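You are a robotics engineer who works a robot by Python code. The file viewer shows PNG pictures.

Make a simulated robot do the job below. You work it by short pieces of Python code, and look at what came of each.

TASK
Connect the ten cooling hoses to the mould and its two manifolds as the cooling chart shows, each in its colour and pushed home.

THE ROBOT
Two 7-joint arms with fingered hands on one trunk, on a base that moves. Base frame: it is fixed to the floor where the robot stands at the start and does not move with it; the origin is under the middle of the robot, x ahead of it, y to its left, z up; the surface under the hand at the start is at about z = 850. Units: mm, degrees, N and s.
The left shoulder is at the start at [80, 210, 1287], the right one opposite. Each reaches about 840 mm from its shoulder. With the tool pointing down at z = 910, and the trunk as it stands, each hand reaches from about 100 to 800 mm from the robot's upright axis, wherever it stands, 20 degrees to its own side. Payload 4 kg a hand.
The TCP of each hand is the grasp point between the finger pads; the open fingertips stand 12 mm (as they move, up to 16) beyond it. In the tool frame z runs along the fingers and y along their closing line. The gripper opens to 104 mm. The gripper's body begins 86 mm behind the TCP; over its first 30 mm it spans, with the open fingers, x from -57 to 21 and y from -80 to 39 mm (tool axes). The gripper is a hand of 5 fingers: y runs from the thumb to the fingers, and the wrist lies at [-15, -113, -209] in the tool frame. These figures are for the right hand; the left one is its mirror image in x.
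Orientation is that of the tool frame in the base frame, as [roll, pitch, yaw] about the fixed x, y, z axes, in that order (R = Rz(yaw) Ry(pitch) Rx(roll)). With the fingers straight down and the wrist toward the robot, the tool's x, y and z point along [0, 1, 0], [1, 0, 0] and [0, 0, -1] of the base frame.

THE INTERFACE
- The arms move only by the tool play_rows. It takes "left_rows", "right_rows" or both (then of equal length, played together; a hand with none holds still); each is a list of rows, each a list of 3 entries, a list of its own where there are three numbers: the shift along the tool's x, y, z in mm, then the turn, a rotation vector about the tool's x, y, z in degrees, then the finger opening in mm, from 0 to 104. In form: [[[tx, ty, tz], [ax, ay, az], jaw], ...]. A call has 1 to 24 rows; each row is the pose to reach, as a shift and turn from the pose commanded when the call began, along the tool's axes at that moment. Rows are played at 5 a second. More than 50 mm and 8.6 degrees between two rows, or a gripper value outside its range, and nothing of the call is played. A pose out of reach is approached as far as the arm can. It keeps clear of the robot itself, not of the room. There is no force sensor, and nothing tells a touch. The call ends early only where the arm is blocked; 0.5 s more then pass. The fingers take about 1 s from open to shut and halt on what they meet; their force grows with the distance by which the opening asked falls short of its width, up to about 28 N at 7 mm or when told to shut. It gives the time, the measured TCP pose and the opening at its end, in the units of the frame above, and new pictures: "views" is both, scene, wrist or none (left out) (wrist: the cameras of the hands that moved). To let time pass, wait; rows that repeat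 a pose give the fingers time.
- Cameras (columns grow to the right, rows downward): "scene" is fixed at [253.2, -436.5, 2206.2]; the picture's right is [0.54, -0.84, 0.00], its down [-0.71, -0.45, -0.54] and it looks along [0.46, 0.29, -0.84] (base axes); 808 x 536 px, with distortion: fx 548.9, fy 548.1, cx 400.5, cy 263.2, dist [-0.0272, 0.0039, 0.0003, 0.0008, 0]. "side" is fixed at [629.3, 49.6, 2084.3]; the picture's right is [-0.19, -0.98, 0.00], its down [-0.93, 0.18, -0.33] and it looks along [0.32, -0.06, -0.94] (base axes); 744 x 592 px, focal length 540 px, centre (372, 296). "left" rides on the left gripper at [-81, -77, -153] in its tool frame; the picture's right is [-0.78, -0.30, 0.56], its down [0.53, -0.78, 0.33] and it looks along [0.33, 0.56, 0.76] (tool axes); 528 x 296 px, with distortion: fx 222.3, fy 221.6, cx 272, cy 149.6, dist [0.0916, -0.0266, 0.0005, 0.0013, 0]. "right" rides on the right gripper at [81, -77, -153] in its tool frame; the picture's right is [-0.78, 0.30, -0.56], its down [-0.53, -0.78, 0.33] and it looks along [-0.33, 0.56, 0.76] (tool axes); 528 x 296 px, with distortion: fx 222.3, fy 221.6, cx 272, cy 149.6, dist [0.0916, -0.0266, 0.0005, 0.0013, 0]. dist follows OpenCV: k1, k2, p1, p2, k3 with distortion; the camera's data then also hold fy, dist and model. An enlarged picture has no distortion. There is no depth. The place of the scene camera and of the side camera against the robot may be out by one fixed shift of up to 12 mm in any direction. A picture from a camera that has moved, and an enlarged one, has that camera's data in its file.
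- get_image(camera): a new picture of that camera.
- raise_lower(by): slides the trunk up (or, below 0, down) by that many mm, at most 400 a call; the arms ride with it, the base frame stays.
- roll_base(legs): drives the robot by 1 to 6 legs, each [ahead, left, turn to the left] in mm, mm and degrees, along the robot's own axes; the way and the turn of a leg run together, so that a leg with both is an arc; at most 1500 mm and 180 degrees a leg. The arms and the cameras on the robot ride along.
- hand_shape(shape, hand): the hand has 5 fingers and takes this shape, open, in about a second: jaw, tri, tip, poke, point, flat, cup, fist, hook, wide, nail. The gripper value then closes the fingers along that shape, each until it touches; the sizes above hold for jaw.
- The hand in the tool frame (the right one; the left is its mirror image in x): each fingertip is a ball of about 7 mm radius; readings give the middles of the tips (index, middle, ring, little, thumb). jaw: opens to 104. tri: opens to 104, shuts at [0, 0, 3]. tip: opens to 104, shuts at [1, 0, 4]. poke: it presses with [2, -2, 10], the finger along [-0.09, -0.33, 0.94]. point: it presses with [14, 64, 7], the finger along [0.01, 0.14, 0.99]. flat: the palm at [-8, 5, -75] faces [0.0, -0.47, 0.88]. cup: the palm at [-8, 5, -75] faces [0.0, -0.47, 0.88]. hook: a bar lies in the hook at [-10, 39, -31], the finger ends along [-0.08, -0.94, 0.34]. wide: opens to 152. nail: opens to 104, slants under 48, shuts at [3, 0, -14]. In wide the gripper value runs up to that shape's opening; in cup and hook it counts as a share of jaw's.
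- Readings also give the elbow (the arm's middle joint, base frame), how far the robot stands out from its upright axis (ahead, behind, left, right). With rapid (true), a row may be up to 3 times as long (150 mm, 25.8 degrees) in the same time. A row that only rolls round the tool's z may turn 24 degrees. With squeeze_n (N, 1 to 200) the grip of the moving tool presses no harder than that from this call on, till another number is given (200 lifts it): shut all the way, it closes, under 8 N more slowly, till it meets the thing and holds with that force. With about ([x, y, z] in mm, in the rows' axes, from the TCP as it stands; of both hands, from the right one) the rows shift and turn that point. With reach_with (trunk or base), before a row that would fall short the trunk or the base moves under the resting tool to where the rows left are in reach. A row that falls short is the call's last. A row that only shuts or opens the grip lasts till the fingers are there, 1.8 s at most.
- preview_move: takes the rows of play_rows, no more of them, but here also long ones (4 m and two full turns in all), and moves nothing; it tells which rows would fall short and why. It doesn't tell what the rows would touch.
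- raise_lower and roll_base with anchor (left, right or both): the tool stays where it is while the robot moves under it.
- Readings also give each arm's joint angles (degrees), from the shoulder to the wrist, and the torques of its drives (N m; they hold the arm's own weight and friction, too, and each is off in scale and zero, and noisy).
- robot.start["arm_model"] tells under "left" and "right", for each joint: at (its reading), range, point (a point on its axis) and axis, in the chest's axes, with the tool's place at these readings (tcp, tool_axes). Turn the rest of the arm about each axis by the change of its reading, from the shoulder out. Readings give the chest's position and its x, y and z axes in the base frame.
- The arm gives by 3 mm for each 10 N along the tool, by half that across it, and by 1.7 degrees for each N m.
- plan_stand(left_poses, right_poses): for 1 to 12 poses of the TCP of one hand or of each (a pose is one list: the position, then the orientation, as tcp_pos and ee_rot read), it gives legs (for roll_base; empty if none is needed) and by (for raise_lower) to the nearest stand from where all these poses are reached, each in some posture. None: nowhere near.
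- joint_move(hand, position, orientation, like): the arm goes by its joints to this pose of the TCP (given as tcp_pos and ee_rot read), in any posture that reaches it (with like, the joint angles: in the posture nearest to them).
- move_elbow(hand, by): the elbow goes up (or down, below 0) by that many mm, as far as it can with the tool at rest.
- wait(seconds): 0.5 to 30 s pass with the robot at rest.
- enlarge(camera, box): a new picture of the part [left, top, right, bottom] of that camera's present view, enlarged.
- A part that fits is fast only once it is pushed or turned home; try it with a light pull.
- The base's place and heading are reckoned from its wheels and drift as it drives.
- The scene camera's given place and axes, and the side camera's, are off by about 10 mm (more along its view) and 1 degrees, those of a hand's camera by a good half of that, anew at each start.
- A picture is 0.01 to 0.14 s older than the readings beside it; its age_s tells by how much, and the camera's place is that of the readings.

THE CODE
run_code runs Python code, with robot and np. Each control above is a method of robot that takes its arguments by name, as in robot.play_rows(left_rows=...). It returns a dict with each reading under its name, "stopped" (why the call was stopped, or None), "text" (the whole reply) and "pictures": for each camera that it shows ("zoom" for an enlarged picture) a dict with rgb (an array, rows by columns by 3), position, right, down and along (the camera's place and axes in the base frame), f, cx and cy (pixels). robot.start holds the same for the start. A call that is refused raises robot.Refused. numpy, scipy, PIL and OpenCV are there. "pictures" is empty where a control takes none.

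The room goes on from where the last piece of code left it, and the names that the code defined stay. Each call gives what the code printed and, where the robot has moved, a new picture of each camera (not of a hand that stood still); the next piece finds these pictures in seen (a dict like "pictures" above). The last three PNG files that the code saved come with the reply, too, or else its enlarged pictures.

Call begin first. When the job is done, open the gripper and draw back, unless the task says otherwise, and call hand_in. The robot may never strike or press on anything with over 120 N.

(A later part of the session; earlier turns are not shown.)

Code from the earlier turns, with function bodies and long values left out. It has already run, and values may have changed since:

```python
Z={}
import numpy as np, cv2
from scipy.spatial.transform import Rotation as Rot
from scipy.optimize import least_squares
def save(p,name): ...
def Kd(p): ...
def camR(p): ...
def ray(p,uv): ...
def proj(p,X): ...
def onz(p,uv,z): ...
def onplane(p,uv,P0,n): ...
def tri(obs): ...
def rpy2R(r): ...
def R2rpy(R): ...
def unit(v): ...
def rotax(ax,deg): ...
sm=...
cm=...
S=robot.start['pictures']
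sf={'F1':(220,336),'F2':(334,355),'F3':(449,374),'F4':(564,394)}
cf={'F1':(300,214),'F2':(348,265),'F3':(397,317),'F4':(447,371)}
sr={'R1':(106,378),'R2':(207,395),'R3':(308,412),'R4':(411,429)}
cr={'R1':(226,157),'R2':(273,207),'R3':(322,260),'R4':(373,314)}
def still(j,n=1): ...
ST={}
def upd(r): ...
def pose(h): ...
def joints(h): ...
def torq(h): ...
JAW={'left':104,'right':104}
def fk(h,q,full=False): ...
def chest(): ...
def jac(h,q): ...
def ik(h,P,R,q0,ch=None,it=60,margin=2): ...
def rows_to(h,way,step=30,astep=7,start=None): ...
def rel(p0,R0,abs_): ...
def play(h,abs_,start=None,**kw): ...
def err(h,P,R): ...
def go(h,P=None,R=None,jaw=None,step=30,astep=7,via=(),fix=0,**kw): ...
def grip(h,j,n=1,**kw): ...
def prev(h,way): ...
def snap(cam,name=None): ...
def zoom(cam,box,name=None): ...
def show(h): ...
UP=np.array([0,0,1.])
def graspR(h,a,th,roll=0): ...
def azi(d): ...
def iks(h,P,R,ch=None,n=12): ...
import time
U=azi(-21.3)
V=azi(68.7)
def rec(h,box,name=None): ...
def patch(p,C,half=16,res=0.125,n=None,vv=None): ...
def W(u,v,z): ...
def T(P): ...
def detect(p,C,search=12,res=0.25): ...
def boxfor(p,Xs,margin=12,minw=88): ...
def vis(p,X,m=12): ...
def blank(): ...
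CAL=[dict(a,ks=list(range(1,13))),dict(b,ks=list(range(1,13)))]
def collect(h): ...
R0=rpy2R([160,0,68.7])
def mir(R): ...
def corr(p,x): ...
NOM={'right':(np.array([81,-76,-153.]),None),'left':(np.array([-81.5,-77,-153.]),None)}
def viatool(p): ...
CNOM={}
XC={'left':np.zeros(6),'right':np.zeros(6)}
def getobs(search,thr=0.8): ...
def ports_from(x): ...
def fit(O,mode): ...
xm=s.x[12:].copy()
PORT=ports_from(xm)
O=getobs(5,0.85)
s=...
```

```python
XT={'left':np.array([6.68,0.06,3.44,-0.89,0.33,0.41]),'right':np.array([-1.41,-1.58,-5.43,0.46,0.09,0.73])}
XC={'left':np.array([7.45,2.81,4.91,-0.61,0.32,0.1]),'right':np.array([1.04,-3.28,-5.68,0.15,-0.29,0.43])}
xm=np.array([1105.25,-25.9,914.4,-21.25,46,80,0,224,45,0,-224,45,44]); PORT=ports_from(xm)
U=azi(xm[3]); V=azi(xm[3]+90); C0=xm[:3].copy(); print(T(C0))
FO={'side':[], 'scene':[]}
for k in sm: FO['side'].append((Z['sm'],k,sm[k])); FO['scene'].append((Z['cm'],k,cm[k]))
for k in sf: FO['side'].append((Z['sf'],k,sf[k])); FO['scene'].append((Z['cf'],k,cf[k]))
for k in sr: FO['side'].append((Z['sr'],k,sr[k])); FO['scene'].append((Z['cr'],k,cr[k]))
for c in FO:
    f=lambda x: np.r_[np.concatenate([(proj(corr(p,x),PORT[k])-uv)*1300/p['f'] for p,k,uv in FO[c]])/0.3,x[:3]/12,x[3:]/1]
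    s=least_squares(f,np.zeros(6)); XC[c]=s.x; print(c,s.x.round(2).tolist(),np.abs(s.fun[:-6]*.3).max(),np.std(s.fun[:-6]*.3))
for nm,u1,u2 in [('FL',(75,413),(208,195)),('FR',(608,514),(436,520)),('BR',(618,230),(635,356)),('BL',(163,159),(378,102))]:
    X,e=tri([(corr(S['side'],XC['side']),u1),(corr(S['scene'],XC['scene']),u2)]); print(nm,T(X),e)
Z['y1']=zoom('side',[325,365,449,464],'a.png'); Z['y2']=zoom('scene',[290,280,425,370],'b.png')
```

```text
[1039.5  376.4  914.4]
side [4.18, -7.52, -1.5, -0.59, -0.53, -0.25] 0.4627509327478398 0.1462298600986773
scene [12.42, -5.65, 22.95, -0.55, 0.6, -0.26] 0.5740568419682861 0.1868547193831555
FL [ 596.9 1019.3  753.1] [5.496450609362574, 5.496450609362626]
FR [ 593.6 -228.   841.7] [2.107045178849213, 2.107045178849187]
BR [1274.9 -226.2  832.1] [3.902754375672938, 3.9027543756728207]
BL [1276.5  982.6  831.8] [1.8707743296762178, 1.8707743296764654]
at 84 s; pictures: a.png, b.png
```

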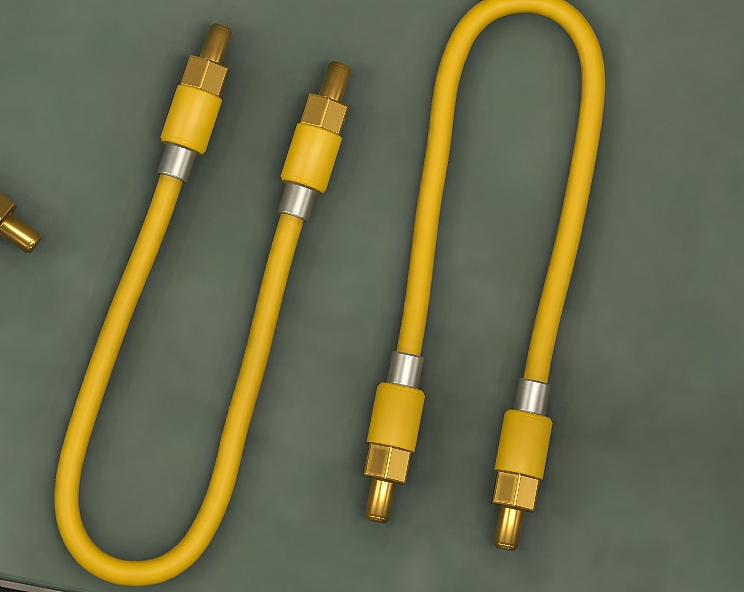

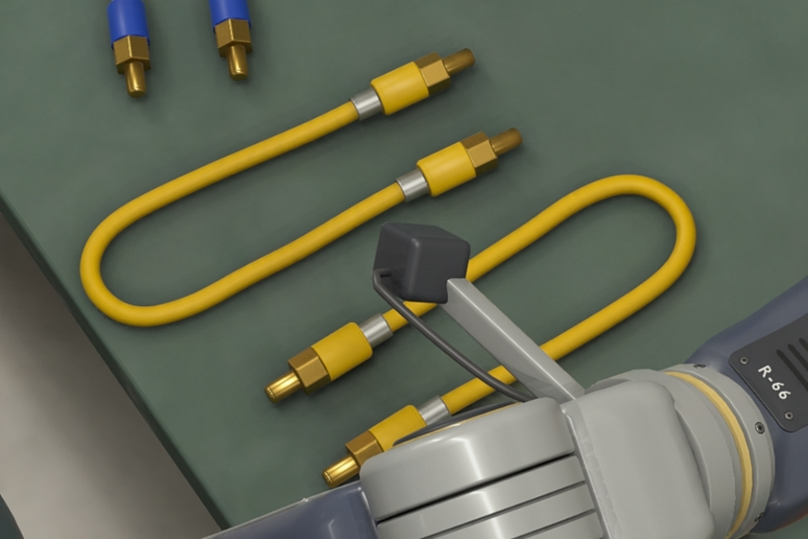

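```python
def cc(p,cam=None):
    cam=cam or p['cam']
    if cam in('side','scene'): q=corr(p,XC[cam]); q['cam']=cam; return q
    q1=corr(p,XC[cam]); q2=corr(viatool(p),XT[cam]); q=dict(q1)
    q['position']=(q1['position']+q2['position'])/2
    R=Rot.from_matrix([camR(q1),camR(q2)]).mean().as_matrix(); q['right'],q['down'],q['along']=R.T; return q
s1=cc(Z['y1'],'side'); s2=cc(Z['y2'],'scene')
pts={'Y1L_fer':((176.5,163),(366,103)),'Y1R_fer':((297,201.5),(412,185)),'Y2L_fer':((405.5,369),(376,330)),'Y1L_tip':((221,25),(470,57)),'Y1R_tip':((340,63),(519,136)),'Y2L_tip':((377,520),(271,394))}
for k,(u1,u2) in pts.items():
    X,e=tri([(s1,u1),(s2,u2)]); print(k,T(X),np.round(e,1))
print(prev('left',[(W(770,350,940),graspR('left',U,30),None)]))
```

```text
Y1L_fer [748.9 353.3 861. ] [0.2 0.2]
Y1R_fer [742.9 305.9 859.9] [0.4 0.4]
Y2L_fer [689.6 255.2 860. ] [0.4 0.4]
Y1L_tip [803.6 347.  857.3] [1. 1.]
Y1R_tip [797.8 299.3 857.2] [0.6 0.6]
Y2L_tip [634.8 256.2 861. ] [0.1 0.1]
every row is in reach
left fingertips at the last pose, as now bent (base frame): [[862.0, 68.0, 942.0], [847.0, 74.0, 933.0], [795.0, 58.0, 976.0], [781.0, 62.0, 976.0], [834.0, 20.0, 938.0]]
at 84 s; pictures: scene, side
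```

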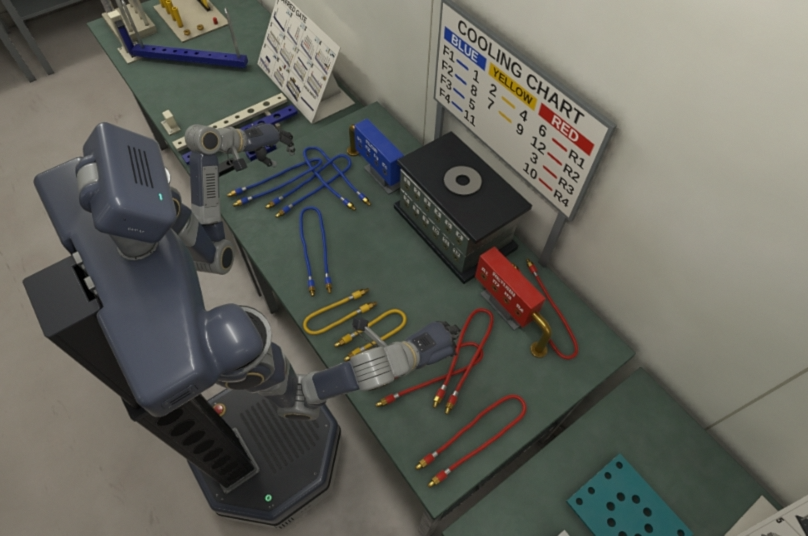

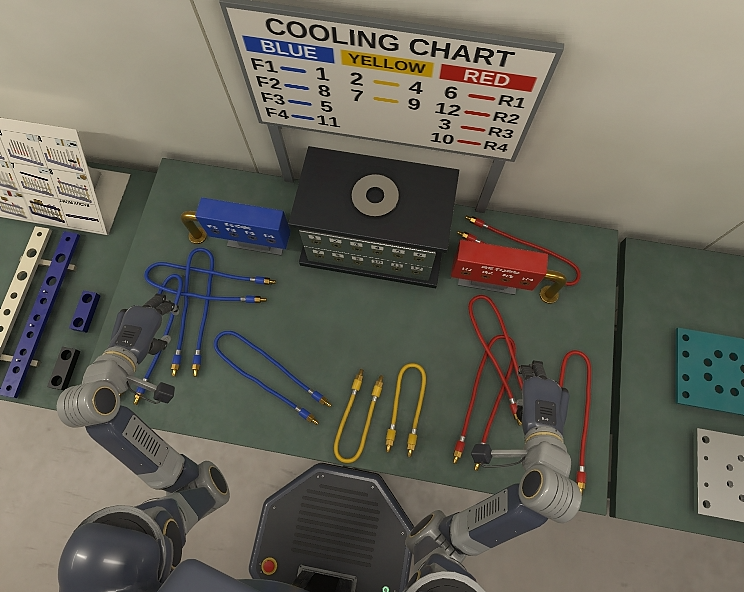

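```python
a_=unit(W(803.6-748.9,347-353.3,0))
go('left',W(770,450,1000),graspR('left',a_,25),jaw=40)
go('left',W(766,351,915),graspR('left',a_,25)); show('left')
p=rec('left',[0,0,528,296]); q=cc(dict(snap('left'),cam='left',tp=pose('left')[0],tR=pose('left')[1]))
print(proj(q,[W(803.6,347,860),W(748.9,353.3,860)]))
z=rec('left',boxfor(q,[W(803.6,347,860),W(740,353.3,860)],margin=14),'a.png'); Z['h1']=z
```

```text
left [842.2  50.1 913.7] [179.7  25.2 152. ] w 40.9 q [ -64.1   26.2   13.6   77.8  -51.6 -109.4  128.8] elb [601.8, 268.7, 1011.8]
[[306.1 195.4]
 [255.4 214.6]]
at 89 s; pictures: scene, left, side, a.png
```

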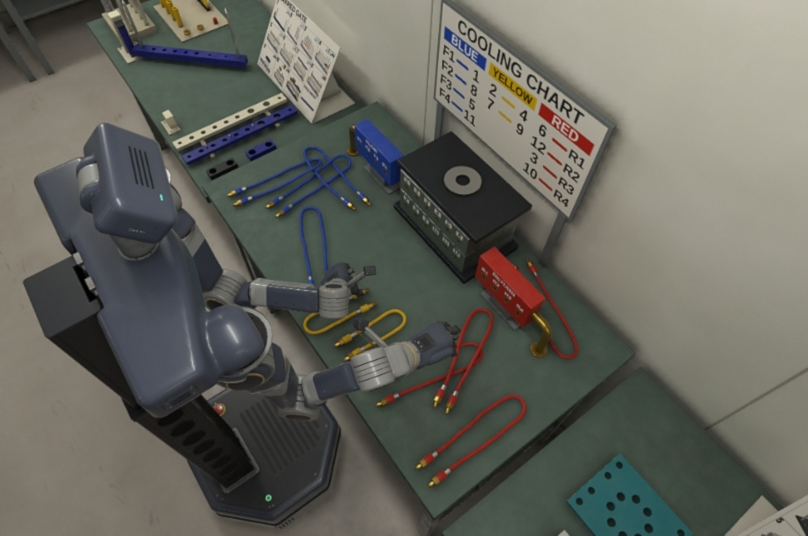

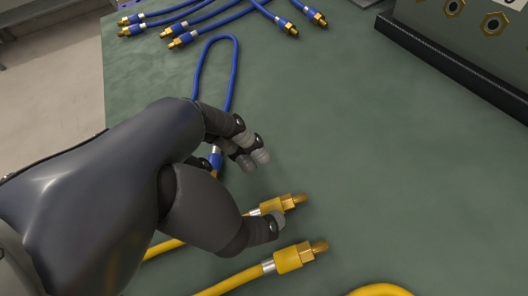

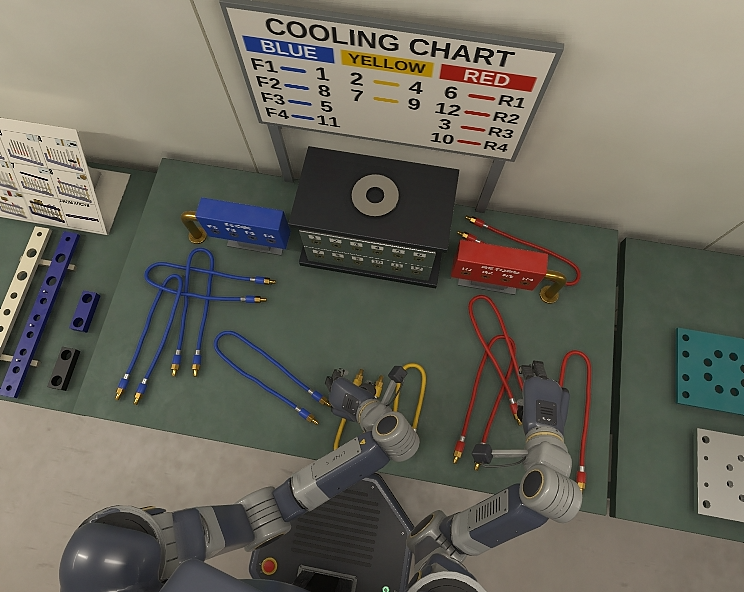

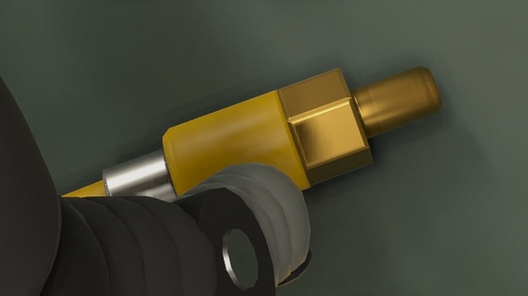

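```python
def strip(p,tip,a,s0=-8,s1=72,hw=16,res=0.125,grid=True):
    a=unit(a); mid=tip-a*30; n=unit(np.cross(a,mid-p['position']))
    ss=np.arange(s0,s1,res); ww=np.arange(-hw,hw+1e-6,res); gs,gw=np.meshgrid(ss,ww)
    X=tip-gs[...,None]*a+gw[...,None]*n
    uv=proj(p,X.reshape(-1,3)).reshape(len(ww),len(ss),2).astype(np.float32)
    im=cv2.remap(p['rgb'],uv[...,0],uv[...,1],cv2.INTER_CUBIC)
    if grid:
        for s_ in range(0,s1,10): x=int((s_-s0)/res); cv2.line(im,(x,0),(x,14),(255,255,255),1); cv2.line(im,(x,len(ww)-14),(x,len(ww)),(255,255,255),1)
        for w in(-10,-5,0,5,10): y=int((w+hw)/res); cv2.line(im,(0,y),(14,y),(255,255,255),1)
    return im
q=cc(Z['h1'])
t1=onz(q,(436,86),860); f1=onz(q,(135,181),860); print(T(t1),T(f1))
t2=onz(q,(0,0),860)
z2=cc(rec('left',boxfor(cc(dict(snap('left'),cam='left',tp=pose('left')[0],tR=pose('left')[1])),[W(798,299.3,860),W(735,306,860)],margin=10)))
tt=W(797.8,299.3,860); aa=W(797.8-742.9,299.3-305.9,0)
t3=onz(s1,(377,521),860); a3=t3-onz(s1,(405.5,369),860)
save(np.vstack([strip(q,t1,t1-f1),strip(z2,tt,aa),strip(s1,t3,a3)]),'a.png')
```

```text
[804.  346.1 860. ] [748.8 355.7 860. ]
at 89 s; pictures: a.png
```

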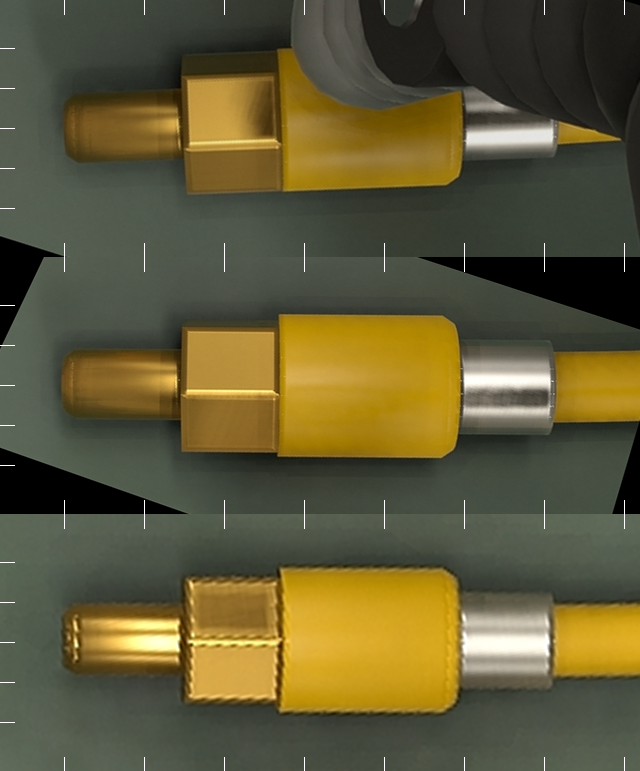

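```python
lib3 = r'''
from scipy.ndimage import map_coordinates, gaussian_filter
from scipy.optimize import minimize
DD=np.zeros(3)   # odometry -> world: shift x,y and turn about PIV
PIV=np.array([1105.,-26.,0])
def Dapp(P,R=None,d=None):
    d=DD if d is None else d; Rz=rotax([0,0,1],d[2]); P2=Rz@(np.array(P,float)-PIV)+PIV+[d[0],d[1],0]
    return P2 if R is None else (P2,Rz@R)
def pose0(h): return np.array(ST[h+'_tcp_pos'],float),rpy2R(ST[h+'_ee_rot'])
def pose(h): return Dapp(*pose0(h))
def chest(): return Dapp(np.array(ST['chest position'],float),np.array(ST['chest axes'],float).T)
def setcam(p,P,R):
    q=dict(p); q['position']=P; q['right'],q['down'],q['along']=R.T; return q
def cc(p,d=None):
    cam=p['cam']
    if cam in('side','scene'): return corr(p,XC[cam])
    q1=corr(p,XC[cam]); q2=corr(viatool(p),XT[cam])
    R=Rot.from_matrix([camR(q1),camR(q2)]).mean().as_matrix()
    return setcam(p,*Dapp((q1['position']+q2['position'])/2,R,d))
def tag(p,cam):
    p['cam']=cam
    if cam in('left','right'): p['tp'],p['tR']=pose0(cam)
    return p
def rec(cam,box,name=None): return tag(zoom(cam,box,name),cam)
def pic(cam,name=None): return tag(snap(cam,name),cam)
def basecam(cam):
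    if cam in('side','scene'): return corr(dict(robot.start['pictures'][cam],cam=cam),XC[cam])
    p=tag(dict(robot.start['pictures'][cam]),cam); return setcam(p,*Dapp((q:=corr(viatool(p),XT[cam]))['position'],camR(q)))
def boxfor(p,Xs,margin=12,zmax=6):
    uv=np.atleast_2d(proj(p,Xs)); H,Wd=p['rgb'].shape[:2]
    lo=uv.min(0)-margin; hi=uv.max(0)+margin; c=(lo+hi)/2; w=min(Wd,max(hi[0]-lo[0],(hi[1]-lo[1])*Wd/H,Wd/zmax)); hh=w*H/Wd
    c=np.clip(c,[w/2,hh/2],[Wd-w/2,H-hh/2])
    return [c[0]-w/2,c[1]-hh/2,c[0]+w/2,c[1]+hh/2]
def look(cam,Xs,margin=12,zmax=6,name=None,raw=False):
    p=rec(cam,boxfor(basecam(cam),Xs,margin,zmax),name); return p if raw else cc(p)
def lmap(p,col):
    key='L'+col
    if key not in p:
        im=cv2.GaussianBlur(p['rgb'].astype(np.float32),(0,0),0.8); R,G,B=im[...,0],im[...,1],im[...,2]; S=R+G+B+25
        if col=='yellow': m=(np.minimum(R,G)-B)/S/0.22
        elif col=='red': m=(R-np.maximum(G*1.35,B))/S/0.33
        else: m=(B-np.maximum(R,G))/S/0.22
        p[key]=np.clip(m,0,1).astype(np.float32)
    return p[key]
def pj(p,X):
    if 'dist' in p and np.any(p['dist']): return np.atleast_2d(proj(p,X))
    if '_R' not in p or p['_Rk'] is not p['along']: p['_R']=camR(p); p['_Rk']=p['along']
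    c=(X-p['position'])@p['_R']; return np.c_[p['f']*c[:,0]/c[:,2]+p['cx'],p.get('fy',p['f'])*c[:,1]/c[:,2]+p['cy']]
SN=np.arange(2.5,14.1,1.5); SS=np.arange(28.5,47.6,1.5)
def samples(p,tip,a):
    w=unit(tip-a*28-p['position']); n=unit(np.cross(a,w)); m=np.cross(n,a); m=m*np.sign(m@w)  # m: away from the camera
    ax=unit(a-w*(a@w)); X=[];N=[];K=[]
    for sg in(1,-1):
        X+=[tip-a*s+sg*n*4.25 for s in SN]; N+=[sg*n]*len(SN); K+=[0]*len(SN)
        X+=[tip-a*s+sg*n*9.0 for s in SS]; N+=[sg*n]*len(SS); K+=[1]*len(SS)
    sg=np.sign(m@ax); k=abs(m@ax); ca=a@ax
    for y in(-2,-1,0,1,2): X.append(tip-a*1.0+n*y+m*sg*np.sqrt(3.2**2-y*y)+ax*1.0); N.append(ax); K.append(0)
    for y in(-6,-4,-2,0,2,4,6): X.append(tip-a*48+n*y-m*sg*np.sqrt(7.5**2-y*y)-ax*1.5); N.append(-ax); K.append(1 if (a@w>0 and False) else 2)
    for y in(-7,-6,-5,5,6,7): X.append(tip-a*15+n*y+m*sg*np.sqrt(8.3**2-y*y)); N.append(ax); K.append(0)
    X=np.array(X);N=np.array(N);K=np.array(K)
    if a@w>0:  # seen from behind: the ferrule hides the middle of the rear edge, the near rim shows
        pass
    return X,N,K
def samp(p,col,X,K):
    uv=pj(p,X); out=np.zeros(len(X))
    for mk,c in((K==0,'yellow'),(K>0,col)):
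        if mk.any(): out[mk]=map_coordinates(lmap(p,c),[uv[mk,1],uv[mk,0]],order=1,cval=np.nan)
    return out
def dirv(az,el): return np.array([np.cos(np.radians(el))*np.cos(np.radians(az)),np.cos(np.radians(el))*np.sin(np.radians(az)),np.sin(np.radians(el))])
def azel(a): a=unit(a); return np.degrees(np.arctan2(a[1],a[0])),np.degrees(np.arcsin(a[2]))
def unpack(x): a=dirv(x[3],x[4]); return x[:3]+a*30,a
def pscore(views,col,x,dl):
    tip,a=unpack(x); s=0
    for p in views:
        X,N,K=samples(p,tip,a); n=len(X)
        v=samp(p,col,np.vstack([X-N*dl,X-N*dl*0.4,X+N*dl*0.4,X+N*dl]),np.tile(K,4)).reshape(4,n)
        s+=np.nansum((v[0]+v[1]-v[2]-v[3])/2)
    return s
def fitplug(views,col,tip,a,flat=None,rng_=5,arng=8,prior=(6,8),quiet=False):
    """flat: height of the axis if the plug lies on the table"""
    az,el=azel(a); x0=np.r_[tip-unit(a)*30,az,el]
    if flat is not None: x0[2]=flat; x0[4]=0
    sig=np.array([prior[0]]*3+[prior[1]]*2,float); free=np.ones(5)
    if flat is not None: sig[2]=0.3; sig[4]=1.5; free[[2,4]]=0
    g=np.random.default_rng(1); x=x0.copy()
    for dl,sc,N_ in((4,1,250),(2.5,0.4,120),(1.2,0.15,80)):
        cand=[x]+[x+g.uniform(-1,1,5)*np.array([rng_]*3+[arng]*2)*sc*free for _ in range(N_)]
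        f=lambda y:-pscore(views,col,y,dl)+0.5*np.sum(((y-x0)/sig)**2)
        x=min(cand,key=f)
        fi=np.where(free>0)[0]
        def f2(z): y=x.copy(); y[fi]=z; return f(y)
        r=minimize(f2,x[fi],method='Nelder-Mead',options=dict(maxfev=120,initial_simplex=np.vstack([x[fi],x[fi]+np.diag(np.array([1,1,1,2,2.])[fi]*dl/2.5)]))); x=x.copy(); x[fi]=r.x
    ts=np.linspace(-1.6,1.6,33)
    for it in range(3):
        tip,a=unpack(x); obs=[]
        for p in views:
            X,N,K=samples(p,tip,a); n=len(X)
            v=samp(p,col,(X[None]+N[None]*ts[:,None,None]).reshape(-1,3),np.tile(K,len(ts))).reshape(len(ts),n)
            vi=v[:7].mean(0); vo=v[-7:].mean(0); ok=(vi>0.55)&(vo<0.3)
            with np.errstate(all='ignore'): t=ts[0]+np.clip((v-vo)/(vi-vo),0,1).sum(0)*(ts[1]-ts[0])-0.05
            t=np.where(ok,t,0); obs.append((p,X+N*t[:,None],ok))
        def res(y,split=False):
            tp,aa=unpack(y); out=[]
            for p,E,ok in obs:
                X,N,K=samples(p,tp,aa); u0=pj(p,X); d=pj(p,X+N)-u0
                out.append((np.sum((pj(p,E)-u0)*d,1)/np.sum(d*d,1))[ok])
            return out if split else np.r_[np.concatenate(out)/0.3,(y-x0)/sig]
        s=least_squares(res,x,loss='cauchy',f_scale=1.0); x=s.x
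    sd=np.sqrt(np.diag(np.linalg.pinv(s.jac.T@s.jac)))
    info=[(p['cam'],len(r),round(float(np.median(np.abs(r))),2) if len(r) else None) for p,r in zip(views,res(x,True))]
    tip,a=unpack(x)
    if not quiet: print('plug tip',T(tip),'az %.1f el %.1f'%(((x[3]-xm[3]+180)%360)-180,x[4]),'sd',np.round(sd,1),info)
    return tip,a
def overlay(views,tip,a,name='a.png',res=0.2,s0=-25,s1=75,hw=20):
    ims=[]
    for p in views:
        im=strip(p,tip,a,s0,s1,hw,res,grid=False)
        for (sa,sb,r) in((0,15,4.25),(15,27,8.3),(27,49.5,9),(49.5,61.5,5.8)):
            for s_ in(sa,sb):
                for sg in(1,-1):
                    cv2.circle(im,(int(round((s_-s0)/res)),int(round((hw+sg*r)/res))),1,(0,255,255),-1)
        cv2.putText(im,p['cam'],(3,14),0,0.5,(255,255,255),1); ims.append(im)
    if name: save(np.vstack(ims),name)
    return ims
'''
open('lib3.py','w').write(lib3); exec(lib3)
t0=time.time()
vh=look('left',[W(804,346,859),W(740,357,859)])
tip,a_=fitplug([vh],'yellow',W(801,349,859),U,flat=859); print(time.time()-t0)
s1['cam']='side'; s2['cam']='scene'
tipb,ab=fitplug([s1,s2],'yellow',W(801,349,859),U)
tipc,ac=fitplug([vh,s1,s2],'yellow',W(801,349,859),U)
overlay([vh,s1,s2],tipc,ac);
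```

```text
plug tip [804.5 346.3 859.2] az -7.9 el 0.2 sd [0.1 0.1 0.3 0.4 0.9] [('left', 46, 0.05)]
2.3026576042175293
plug tip [803.7 346.3 859.4] az -7.9 el -1.7 sd [0.1 0.1 0.3 0.3 0.8] [('side', 54, 0.17), ('scene', 43, 0.1)]
plug tip [804.3 346.2 859.7] az -8.3 el 1.8 sd [0.1 0.1 0.3 0.2 0.7] [('left', 46, 0.08), ('side', 56, 0.15), ('scene', 50, 0.38)]
at 89 s; pictures: a.png
```

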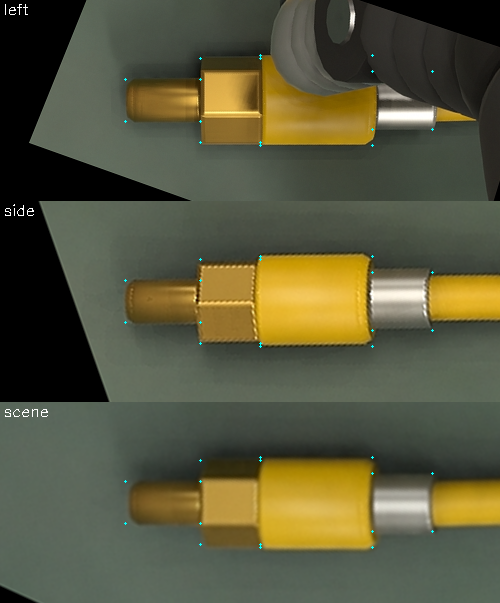

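```python
sS=basecam('side'); sC=basecam('scene')
zb=cc(rec('side',[285,190,465,310])); zcm=cc(dict(Z['cm'],cam='scene'))
print('top FR',[T(x) if i==0 else x for i,x in enumerate(tri([(zb,(670,296)),(zcm,(532,372))]))])
print('steel FR top',[T(x) if i==0 else x for i,x in enumerate(tri([(zb,(621,308)),(zcm,(496,365))]))])
print('base FL top',[T(x) if i==0 else x for i,x in enumerate(tri([(zb,(59,346)),(zcm,(129,190))]))])
zs=cc(dict(Z['sr'],cam='side')); zc_=cc(dict(Z['cr'],cam='scene'))
for nm,u1,u2 in [('R top FL',(66,306),(211,68)),('R top FR',(521,379),(430,294)),('R top BR',(528,279),(490,255)),('R bot FR',(451,465),(396,375)),('Rd tip',(106,87),(413,82)),('Rd fer',(208,133),(448,146)),('foot',(535,487),(463,473))]:
    X,e=tri([(zs,u1),(zc_,u2)]); print(nm,T(X),np.round(e,1))
for uv in [(66,166),(170,210),(690,385),(640,430),(600,300),(400,215)]: print(uv,T(onz(zs,uv,856)))
for k in PORT: print(k,T(PORT[k]),end='; ')
```

```text
top FR [array([1045.1,  207.2, 1054.8]), [0.16506839897830722, 0.16506839897842165]]
steel FR top [array([1042.3,  229.7, 1037.1]), [0.017262701410166083, 0.017262701410068484]]
base FL top [array([1033.3,  545.3,  869.2]), [0.2860071981381463, 0.2860071981380781]]
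R top FL [1040.9  179.9 1024.4] [0.7 0.7]
R top FR [1041.2   -7.1 1025.8] [1. 1.]
R top BR [1088.5   -7.6 1021.1] [0.9 0.9]
R bot FR [1042.    -7.7  920.9] [0.3 0.3]
Rd tip [1233.9  161.4  857. ] [0.3 0.3]
Rd fer [1216.1  109.6  860.2] [0.4 0.4]
foot [1065.5  -64.1  850.3] [0.5 0.5]
(66, 166) [1188.7  175.   856. ]
(170, 210) [1174.4  122.3  856. ]
(690, 385) [1128.1 -130.8  856. ]
(640, 430) [1101.  -109.1  856. ]
(600, 300) [1164.2  -85.8  856. ]
(400, 215) [1191.6   12.5  856. ]
1 [1039.5  491.4  994.4]; 7 [1039.5  491.4  914.4]; 2 [1039.5  445.4  994.4]; 8 [1039.5  445.4  914.4]; 3 [1039.5  399.4  994.4]; 9 [1039.5  399.4  914.4]; 4 [1039.5  353.4  994.4]; 10 [1039.5  353.4  914.4]; 5 [1039.5  307.4  994.4]; 11 [1039.5  307.4  914.4]; 6 [1039.5  261.4  994.4]; 12 [1039.5  261.4  914.4]; F4 [1039.5  600.4  959.4]; R1 [1039.5  152.4  959.4]; F3 [1039.5  644.4  959.4]; R2 [1039.5  108.4  959.4]; F2 [1039.5  688.4  959.4]; R3 [1039.5   64.4  959.4]; F1 [1039.5  732.4  959.4]; R4 [1039.5   20.4  959.4];
at 89 s; pictures: 175_zoom.png
```

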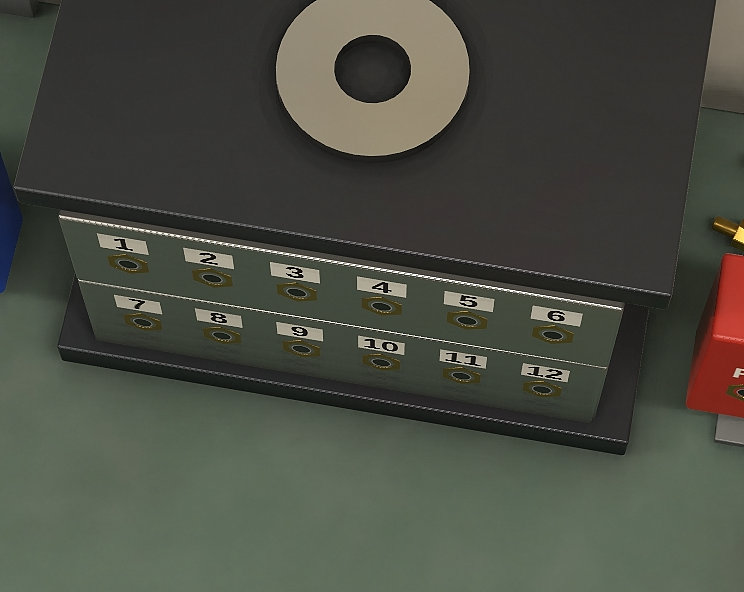

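```python
TH=25
def grasp_pose(h,tip,a,th=TH,s=38,dz=2.5):
    R=graspR(h,a,th); return tip-unit(a)*s+UP*dz-R[:,2]*3.5,R
h='left'; Pg,Rg=grasp_pose(h,tip,a_)
go(h,Pg+UP*25,Rg,jaw=34); print(err(h,Pg+UP*25,Rg))
go(h,Pg,Rg,step=8); print(err(h,Pg,Rg)); show(h); print(ST[h+'_fingertips'])
v=[look(c,[tip+a_*5,tip-a_*75],margin=14) for c in('left','scene','side')]
save(v[0],'a.png'); save(v[1],'b.png'); 
```

```text
(array([0.1, 1.5, 0.6]), array([ 0.3, -0.1, -0.2]))
(array([ 0.2,  1.4, -1. ]), array([ 0.2, -0. , -0.4]))
left [840.6  49.  865.7] [-179.8   25.3  151.4] w 32.7 q [ -64.5   23.2   14.    72.6  -49.  -103.1  134.9] elb [600.7, 283.5, 1003.4]
[[-9.2, 22.9, 4.0], [9.4, 23.6, 4.4], [25.2, -7.0, -54.8], [36.0, -8.2, -61.1], [-0.1, -24.5, 2.6]]
at 91 s; pictures: scene, left, side, a.png, b.png
```

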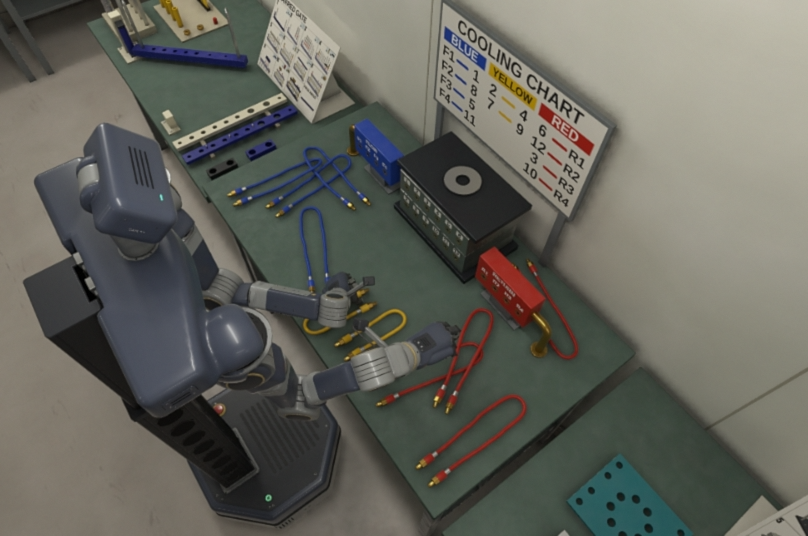

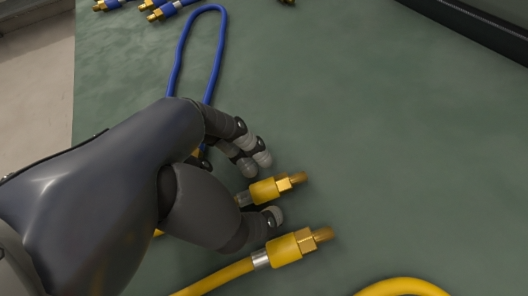

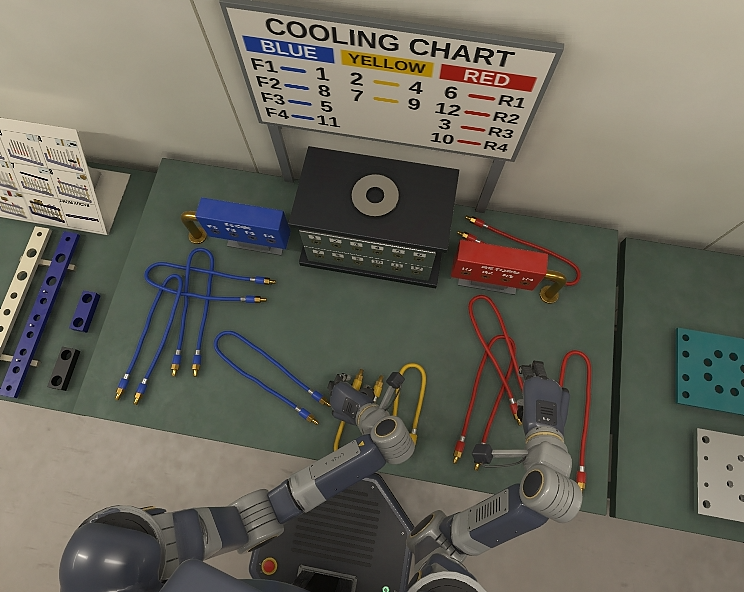

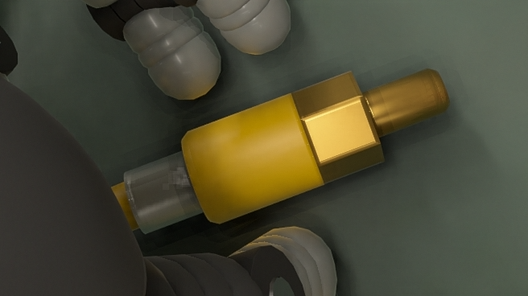

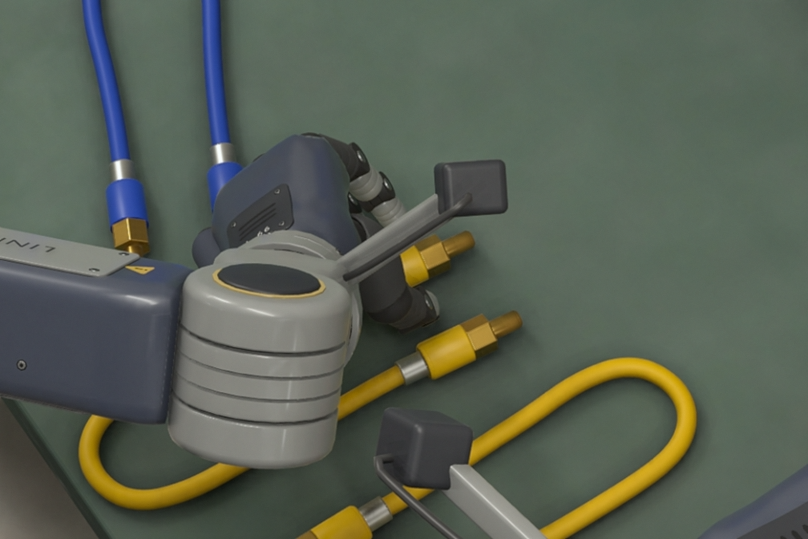

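```python
def nudge(h,d,rv=(0,0,0),n=1,jaw=None,about=None,**kw):
    """relative move: d in world axes, rv world rotvec (deg) about world point `about`"""
    p,R=pose(h); j=JAW[h] if jaw is None else jaw; ab=[]
    for i in range(1,n+1):
        s=i/n; Q=Rot.from_rotvec(np.radians(np.array(rv,float))*s).as_matrix(); c=p if about is None else np.array(about)
        ab.append((c+Q@(p-c)+np.array(d)*s,Q@R,j))
    return play(h,ab,**kw)
HOLD={}
def sethold(h,tip,a):
    p,R=pose(h); HOLD[h]=(R.T@(tip-p),R.T@a); 
def held(h):
    p,R=pose(h); return p+R@HOLD[h][0],R@HOLD[h][1]
def inhand(h):
    t,a=HOLD[h]; sx=1 if h=='right' else -1
    c=t-a*38
    return 'sleeve mid in tool %s tilt %.1f yaw %.1f'%(np.round(c,1),np.degrees(np.arctan2(a[2],sx*a[0])),np.degrees(np.arcsin(a[1])))
def measure(h,col,cams=None,rng_=4,arng=8,name='a.png',prior=(6,8)):
    tip,a=held(h)
    vs=[look(c,[tip+a*12,tip-a*62],margin=14) for c in (cams or (h,'side','scene'))]
    tip,a=fitplug(vs,col,tip,a,rng_=rng_,arng=arng,prior=prior); sethold(h,tip,a); print('  ',inhand(h))
    overlay(vs,tip,a,name); return vs
nudge(h,[0,0.7,-1])
sethold(h,tip,a_); print(inhand(h))
grip(h,22); grip(h,0,2); print(ST[h+'_gripper_width'],ST[h+'_fingertips'])
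vs=measure(h,'yellow',name='b.png')
nudge(h,[0,0,55],n=5); print(ST[h+'_gripper_width'],ST[h+'_fingertips'])
vs=measure(h,'yellow'); save(vs[0],'c.png')
```

```text
sleeve mid in tool [ 0.7 -1.1  6.8] tilt 25.2 yaw -0.3
10.1 [[-9.1, 11.6, 4.1], [7.2, 13.2, 3.4], [24.3, -6.2, -58.8], [35.9, -8.6, -64.5], [-0.4, -11.7, 2.2]]
plug tip [805.3 346.8 860.1] az -9.1 el 4.8 sd [0.1 0.1 0.4 0.4 0.9] [('left', 39, 0.1), ('side', 45, 0.18), ('scene', 23, 0.16)]
   sleeve mid in tool [1.4 0.6 9.7] tilt 20.6 yaw -1.4
0.1 [[-9.1, 4.4, 2.6], [8.3, 3.5, 3.4], [25.0, -6.9, -56.3], [35.8, -7.9, -61.7], [0.2, -2.9, 1.1]]
plug tip [806.5 348.2 914.6] az -7.3 el 6.8 sd [3.  5.3 5.9 6.1 3.2] [('left', 0, None), ('side', 4, 0.05), ('scene', 0, None)]
   sleeve mid in tool [ 1.1  0.3 10.1] tilt 18.5 yaw 0.3
at 95 s; pictures: scene, left, side, b.png, a.png, c.png
```

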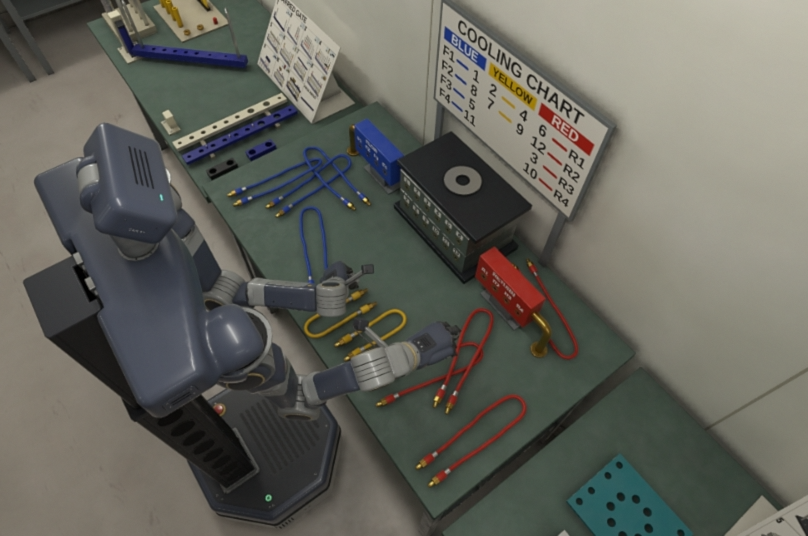

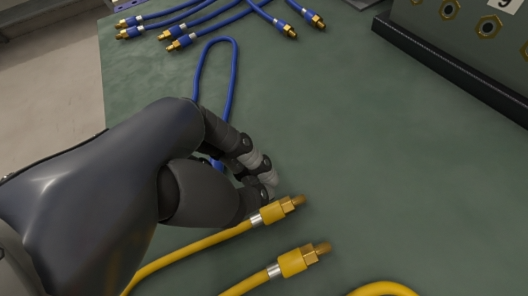

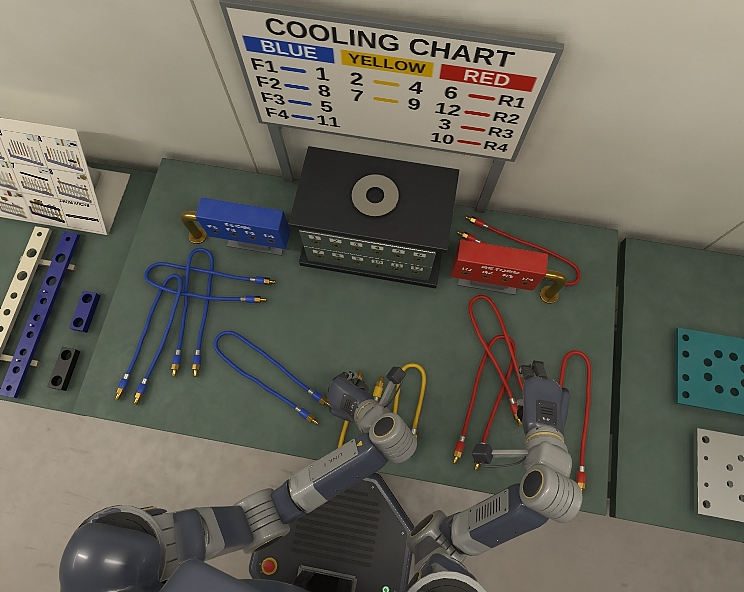

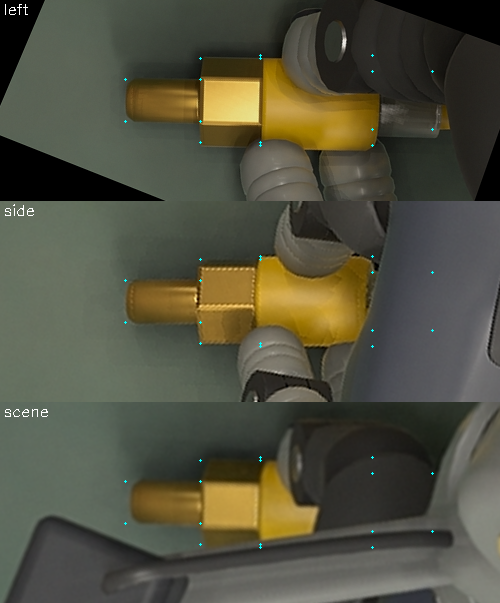

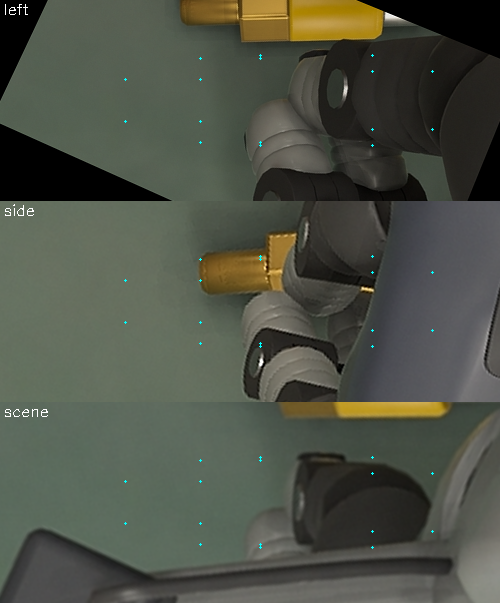

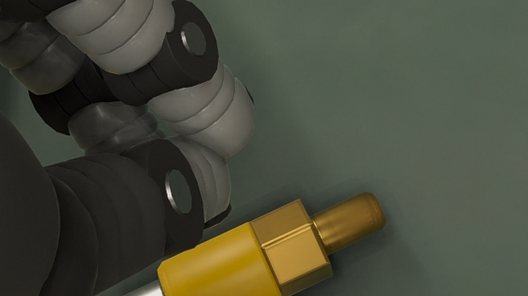

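```python
Pv=W(860,520,1020); xd=-unit(sS['position']-Pv); zd=unit(U-xd*(U@xd)); Rv=np.array([xd,np.cross(zd,xd),zd]).T
print(prev(h,[(Pv,Rv,None)]))
go(h,W(800,420,1000),None,jaw=30); go(h,Pv,Rv); show(h)
def profile(h,name=None):
    p,R=pose(h); z=look('side',[p+R@np.array([0,y,zz]) for y in(-55,55) for zz in(-70,20)],margin=2)
    s=np.arange(-55,55,0.25); t=np.arange(-65,20,0.25); gy,gz=np.meshgrid(s,t)
    X=p+gy[...,None]*R[:,1]+gz[...,None]*R[:,2]+R[:,0]*(-5)
    uv=proj(z,X.reshape(-1,3)).reshape(len(t),len(s),2).astype(np.float32); im=cv2.remap(z['rgb'],uv[...,0],uv[...,1],cv2.INTER_CUBIC)
    im=np.clip(255*(im/255.)**0.65,0,255).astype(np.uint8)
    for f in [ST[h+'_fingertips'][i] for i in(0,4)]: cv2.circle(im,(int((f[1]+55)*4),int((f[2]+65)*4)),28,(255,0,0),1)
    for y in(-46,0,46): cv2.circle(im,(int((y+55)*4),int((3+65)*4)),36,(255,255,0),1)
    return im
ims=[]
for sh,j in [('tri',18),('jaw',18),('nail',30),('nail',18)]:
    upd(robot.hand_shape(shape=sh,hand=h)); grip(h,j); print(sh,j,ST[h+'_gripper_width'],ST[h+'_fingertips']); ims.append(profile(h))
save(np.vstack([np.hstack(ims[:2]),np.hstack(ims[2:])]),'a.png')
```

```text
left hand would fall short: row 2 (row 2: joint 7 at its end (1 is at the shoulder); short by 53.0 mm and 20.0 degrees; another posture of the arm reaches the last pose; with reach_with the robot looks for a place from which the rows are in reach)
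left fingertips at the last pose, as now bent (base frame): [[991.0, 174.0, 1031.0], [996.0, 176.0, 1014.0], [945.0, 192.0, 982.0], [943.0, 194.0, 969.0], [990.0, 169.0, 1020.0]]
SHORT [ 970.2  158.1 1017.9] [ 990.   172.9 1020. ] clock: 99.3
left_tcp_pos: [970.2, 158.1, 1017.9]
left_ee_rot: [105.8, 78.0, 81.7]
left_gripper_width: 27.3
left_shape: tri
left_fingertips: [[-8.0, 21.8, 4.2], [9.5, 22.6, 3.6], [25.6, -7.3, -55.2], [35.8, -7.9, -61.7], [0.2, -23.2, 3.0]]
left_joint angles: [-81.5, -1.6, 40.5, 88.6, -94.2, -75.0, 17
left [ 970.2  158.1 1017.9] [105.8  78.   81.7] w 27.3 q [-81.5  -1.6  40.5  88.6 -94.2 -75.  172.6] elb [596.9, 413.8, 986.5]
tri 18 16.8 [[-8.9, 16.1, 4.2], [7.7, 15.9, 3.9], [25.6, -7.3, -55.2], [35.8, -7.9, -61.7], [-0.2, -15.2, 4.1]]
jaw 18 18.3 [[-6.1, 14.8, 4.2], [10.7, 16.2, 4.0], [27.9, 16.8, -0.2], [43.0, 18.0, -12.2], [-0.1, -15.8, 3.3]]
nail 30 30.0 [[-2.1, 22.3, -13.4], [9.8, -3.8, -46.5], [25.6, -7.9, -55.6], [35.8, -8.1, -61.3], [-1.8, -23.6, -13.8]]
nail 18 17.7 [[-3.2, 15.2, -13.5], [9.8, -3.8, -46.5], [25.6, -7.9, -55.6], [35.8, -8.1, -61.3], [-2.6, -17.3, -14.8]]
at 112 s; pictures: scene, left, side, a.png
```

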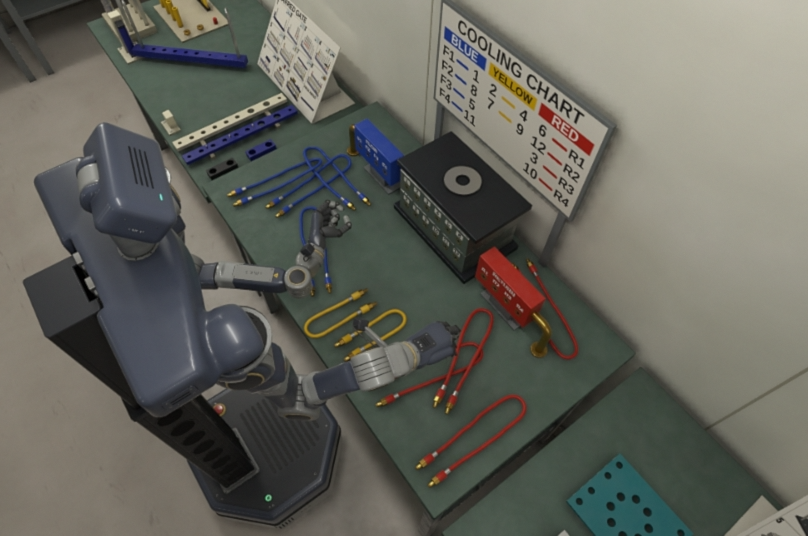

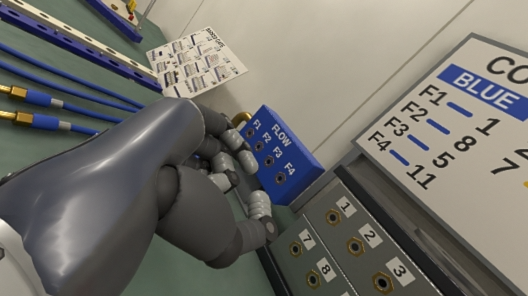

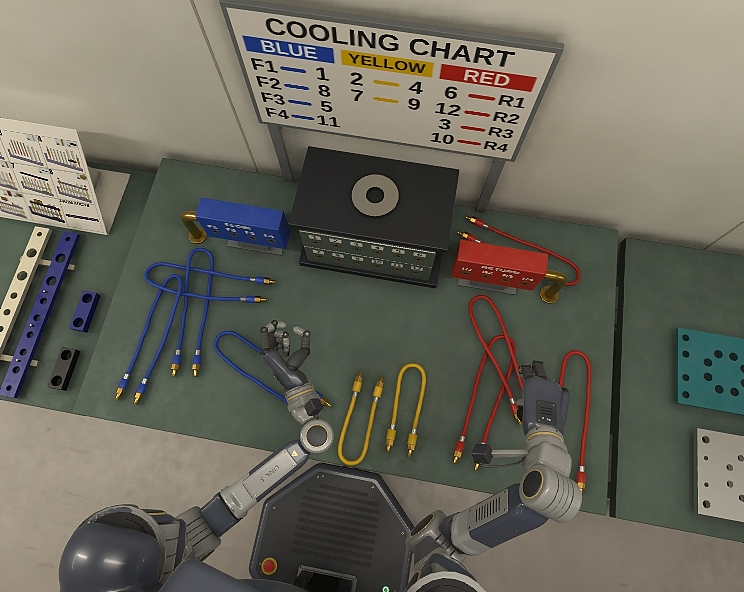

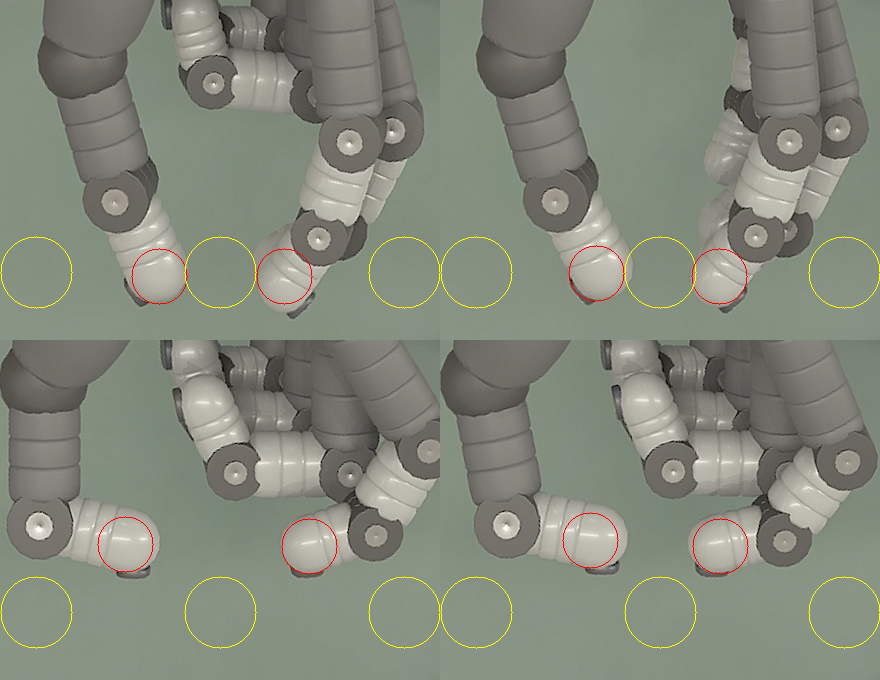

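```python
upd(robot.hand_shape(shape='tri',hand=h)); grip(h,32)
v=[look(c,[W(815,347,859),W(735,355,859)],margin=10) for c in('side','scene')]
tip,a_=fitplug(v,'yellow',W(805,347,859),azi(xm[3]-8),flat=859)
Pg,Rg=grasp_pose(h,tip,a_,th=10,dz=1)
go(h,W(800,420,1000),graspR(h,a_,25)); go(h,Pg+UP*30,Rg); show(h)
go(h,Pg+UP*8,Rg,step=10); print(err(h,Pg+UP*8,Rg))
for i in range(6):
    nudge(h,[0,0,-2]); print(i,T(pose(h)[0]),torq(h),ST[h+'_fingertips'][:2],ST[h+'_fingertips'][4])
save(look(h,[tip+a_*5,tip-a_*75],margin=14),'a.png')
```

```text
plug tip [800.4 348.  859.4] az -3.5 el -1.3 sd [0.1 0.1 0.3 0.3 0.8] [('side', 54, 0.14), ('scene', 48, 0.15)]
left [837.2  49.1 894.1] [179.8   8.6 155.3] w 31.3 q [ -76.7   42.    50.7   66.3  -68.7 -104.2  114.4] elb [557.1, 197.4, 1056.6]
(array([-0.7, -0.7, -2. ]), array([-0. , -0.1, -0. ]))
0 [762.2 350.6 871.6] [ 1.  16.1 -3.3  3.  -1.3 -0.1 -0.1] [[-8.8, 22.6, 4.3], [9.2, 22.8, 3.7]] [0.0, -23.8, 2.9]
1 [761.7 350.9 870.2] [ 0.8 16.1 -3.   2.9 -1.4 -0.2 -0.1] [[-8.8, 22.6, 4.3], [9.2, 22.8, 3.7]] [0.0, -23.8, 2.9]
2 [762.2 351.5 868.2] [ 0.3 15.  -2.3  2.6 -1.3 -0.2 -0.1] [[-8.8, 22.6, 4.3], [9.2, 22.8, 3.7]] [0.0, -23.8, 2.9]
3 [761.9 350.5 865.3] [ 0.6 14.9 -2.9  2.3 -1.3 -0.2 -0.1] [[-8.8, 22.6, 4.3], [9.2, 22.8, 3.7]] [0.0, -23.8, 2.9]
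4 [761.6 351.3 862.7] [ 0.7 15.8 -2.8  2.3 -1.2 -0.1 -0.1] [[-8.8, 22.6, 4.3], [9.2, 22.8, 3.7]] [0.0, -23.8, 2.9]
5 [761.8 351.2 862.3] [ 0.7 15.1 -2.6  2.1 -0.6  0.1 -0.1] [[-8.8, 22.6, 4.3], [8.0, 22.8, 3.1]] [0.0, -23.8, 2.9]
at 123 s; pictures: scene, left, side, a.png
```

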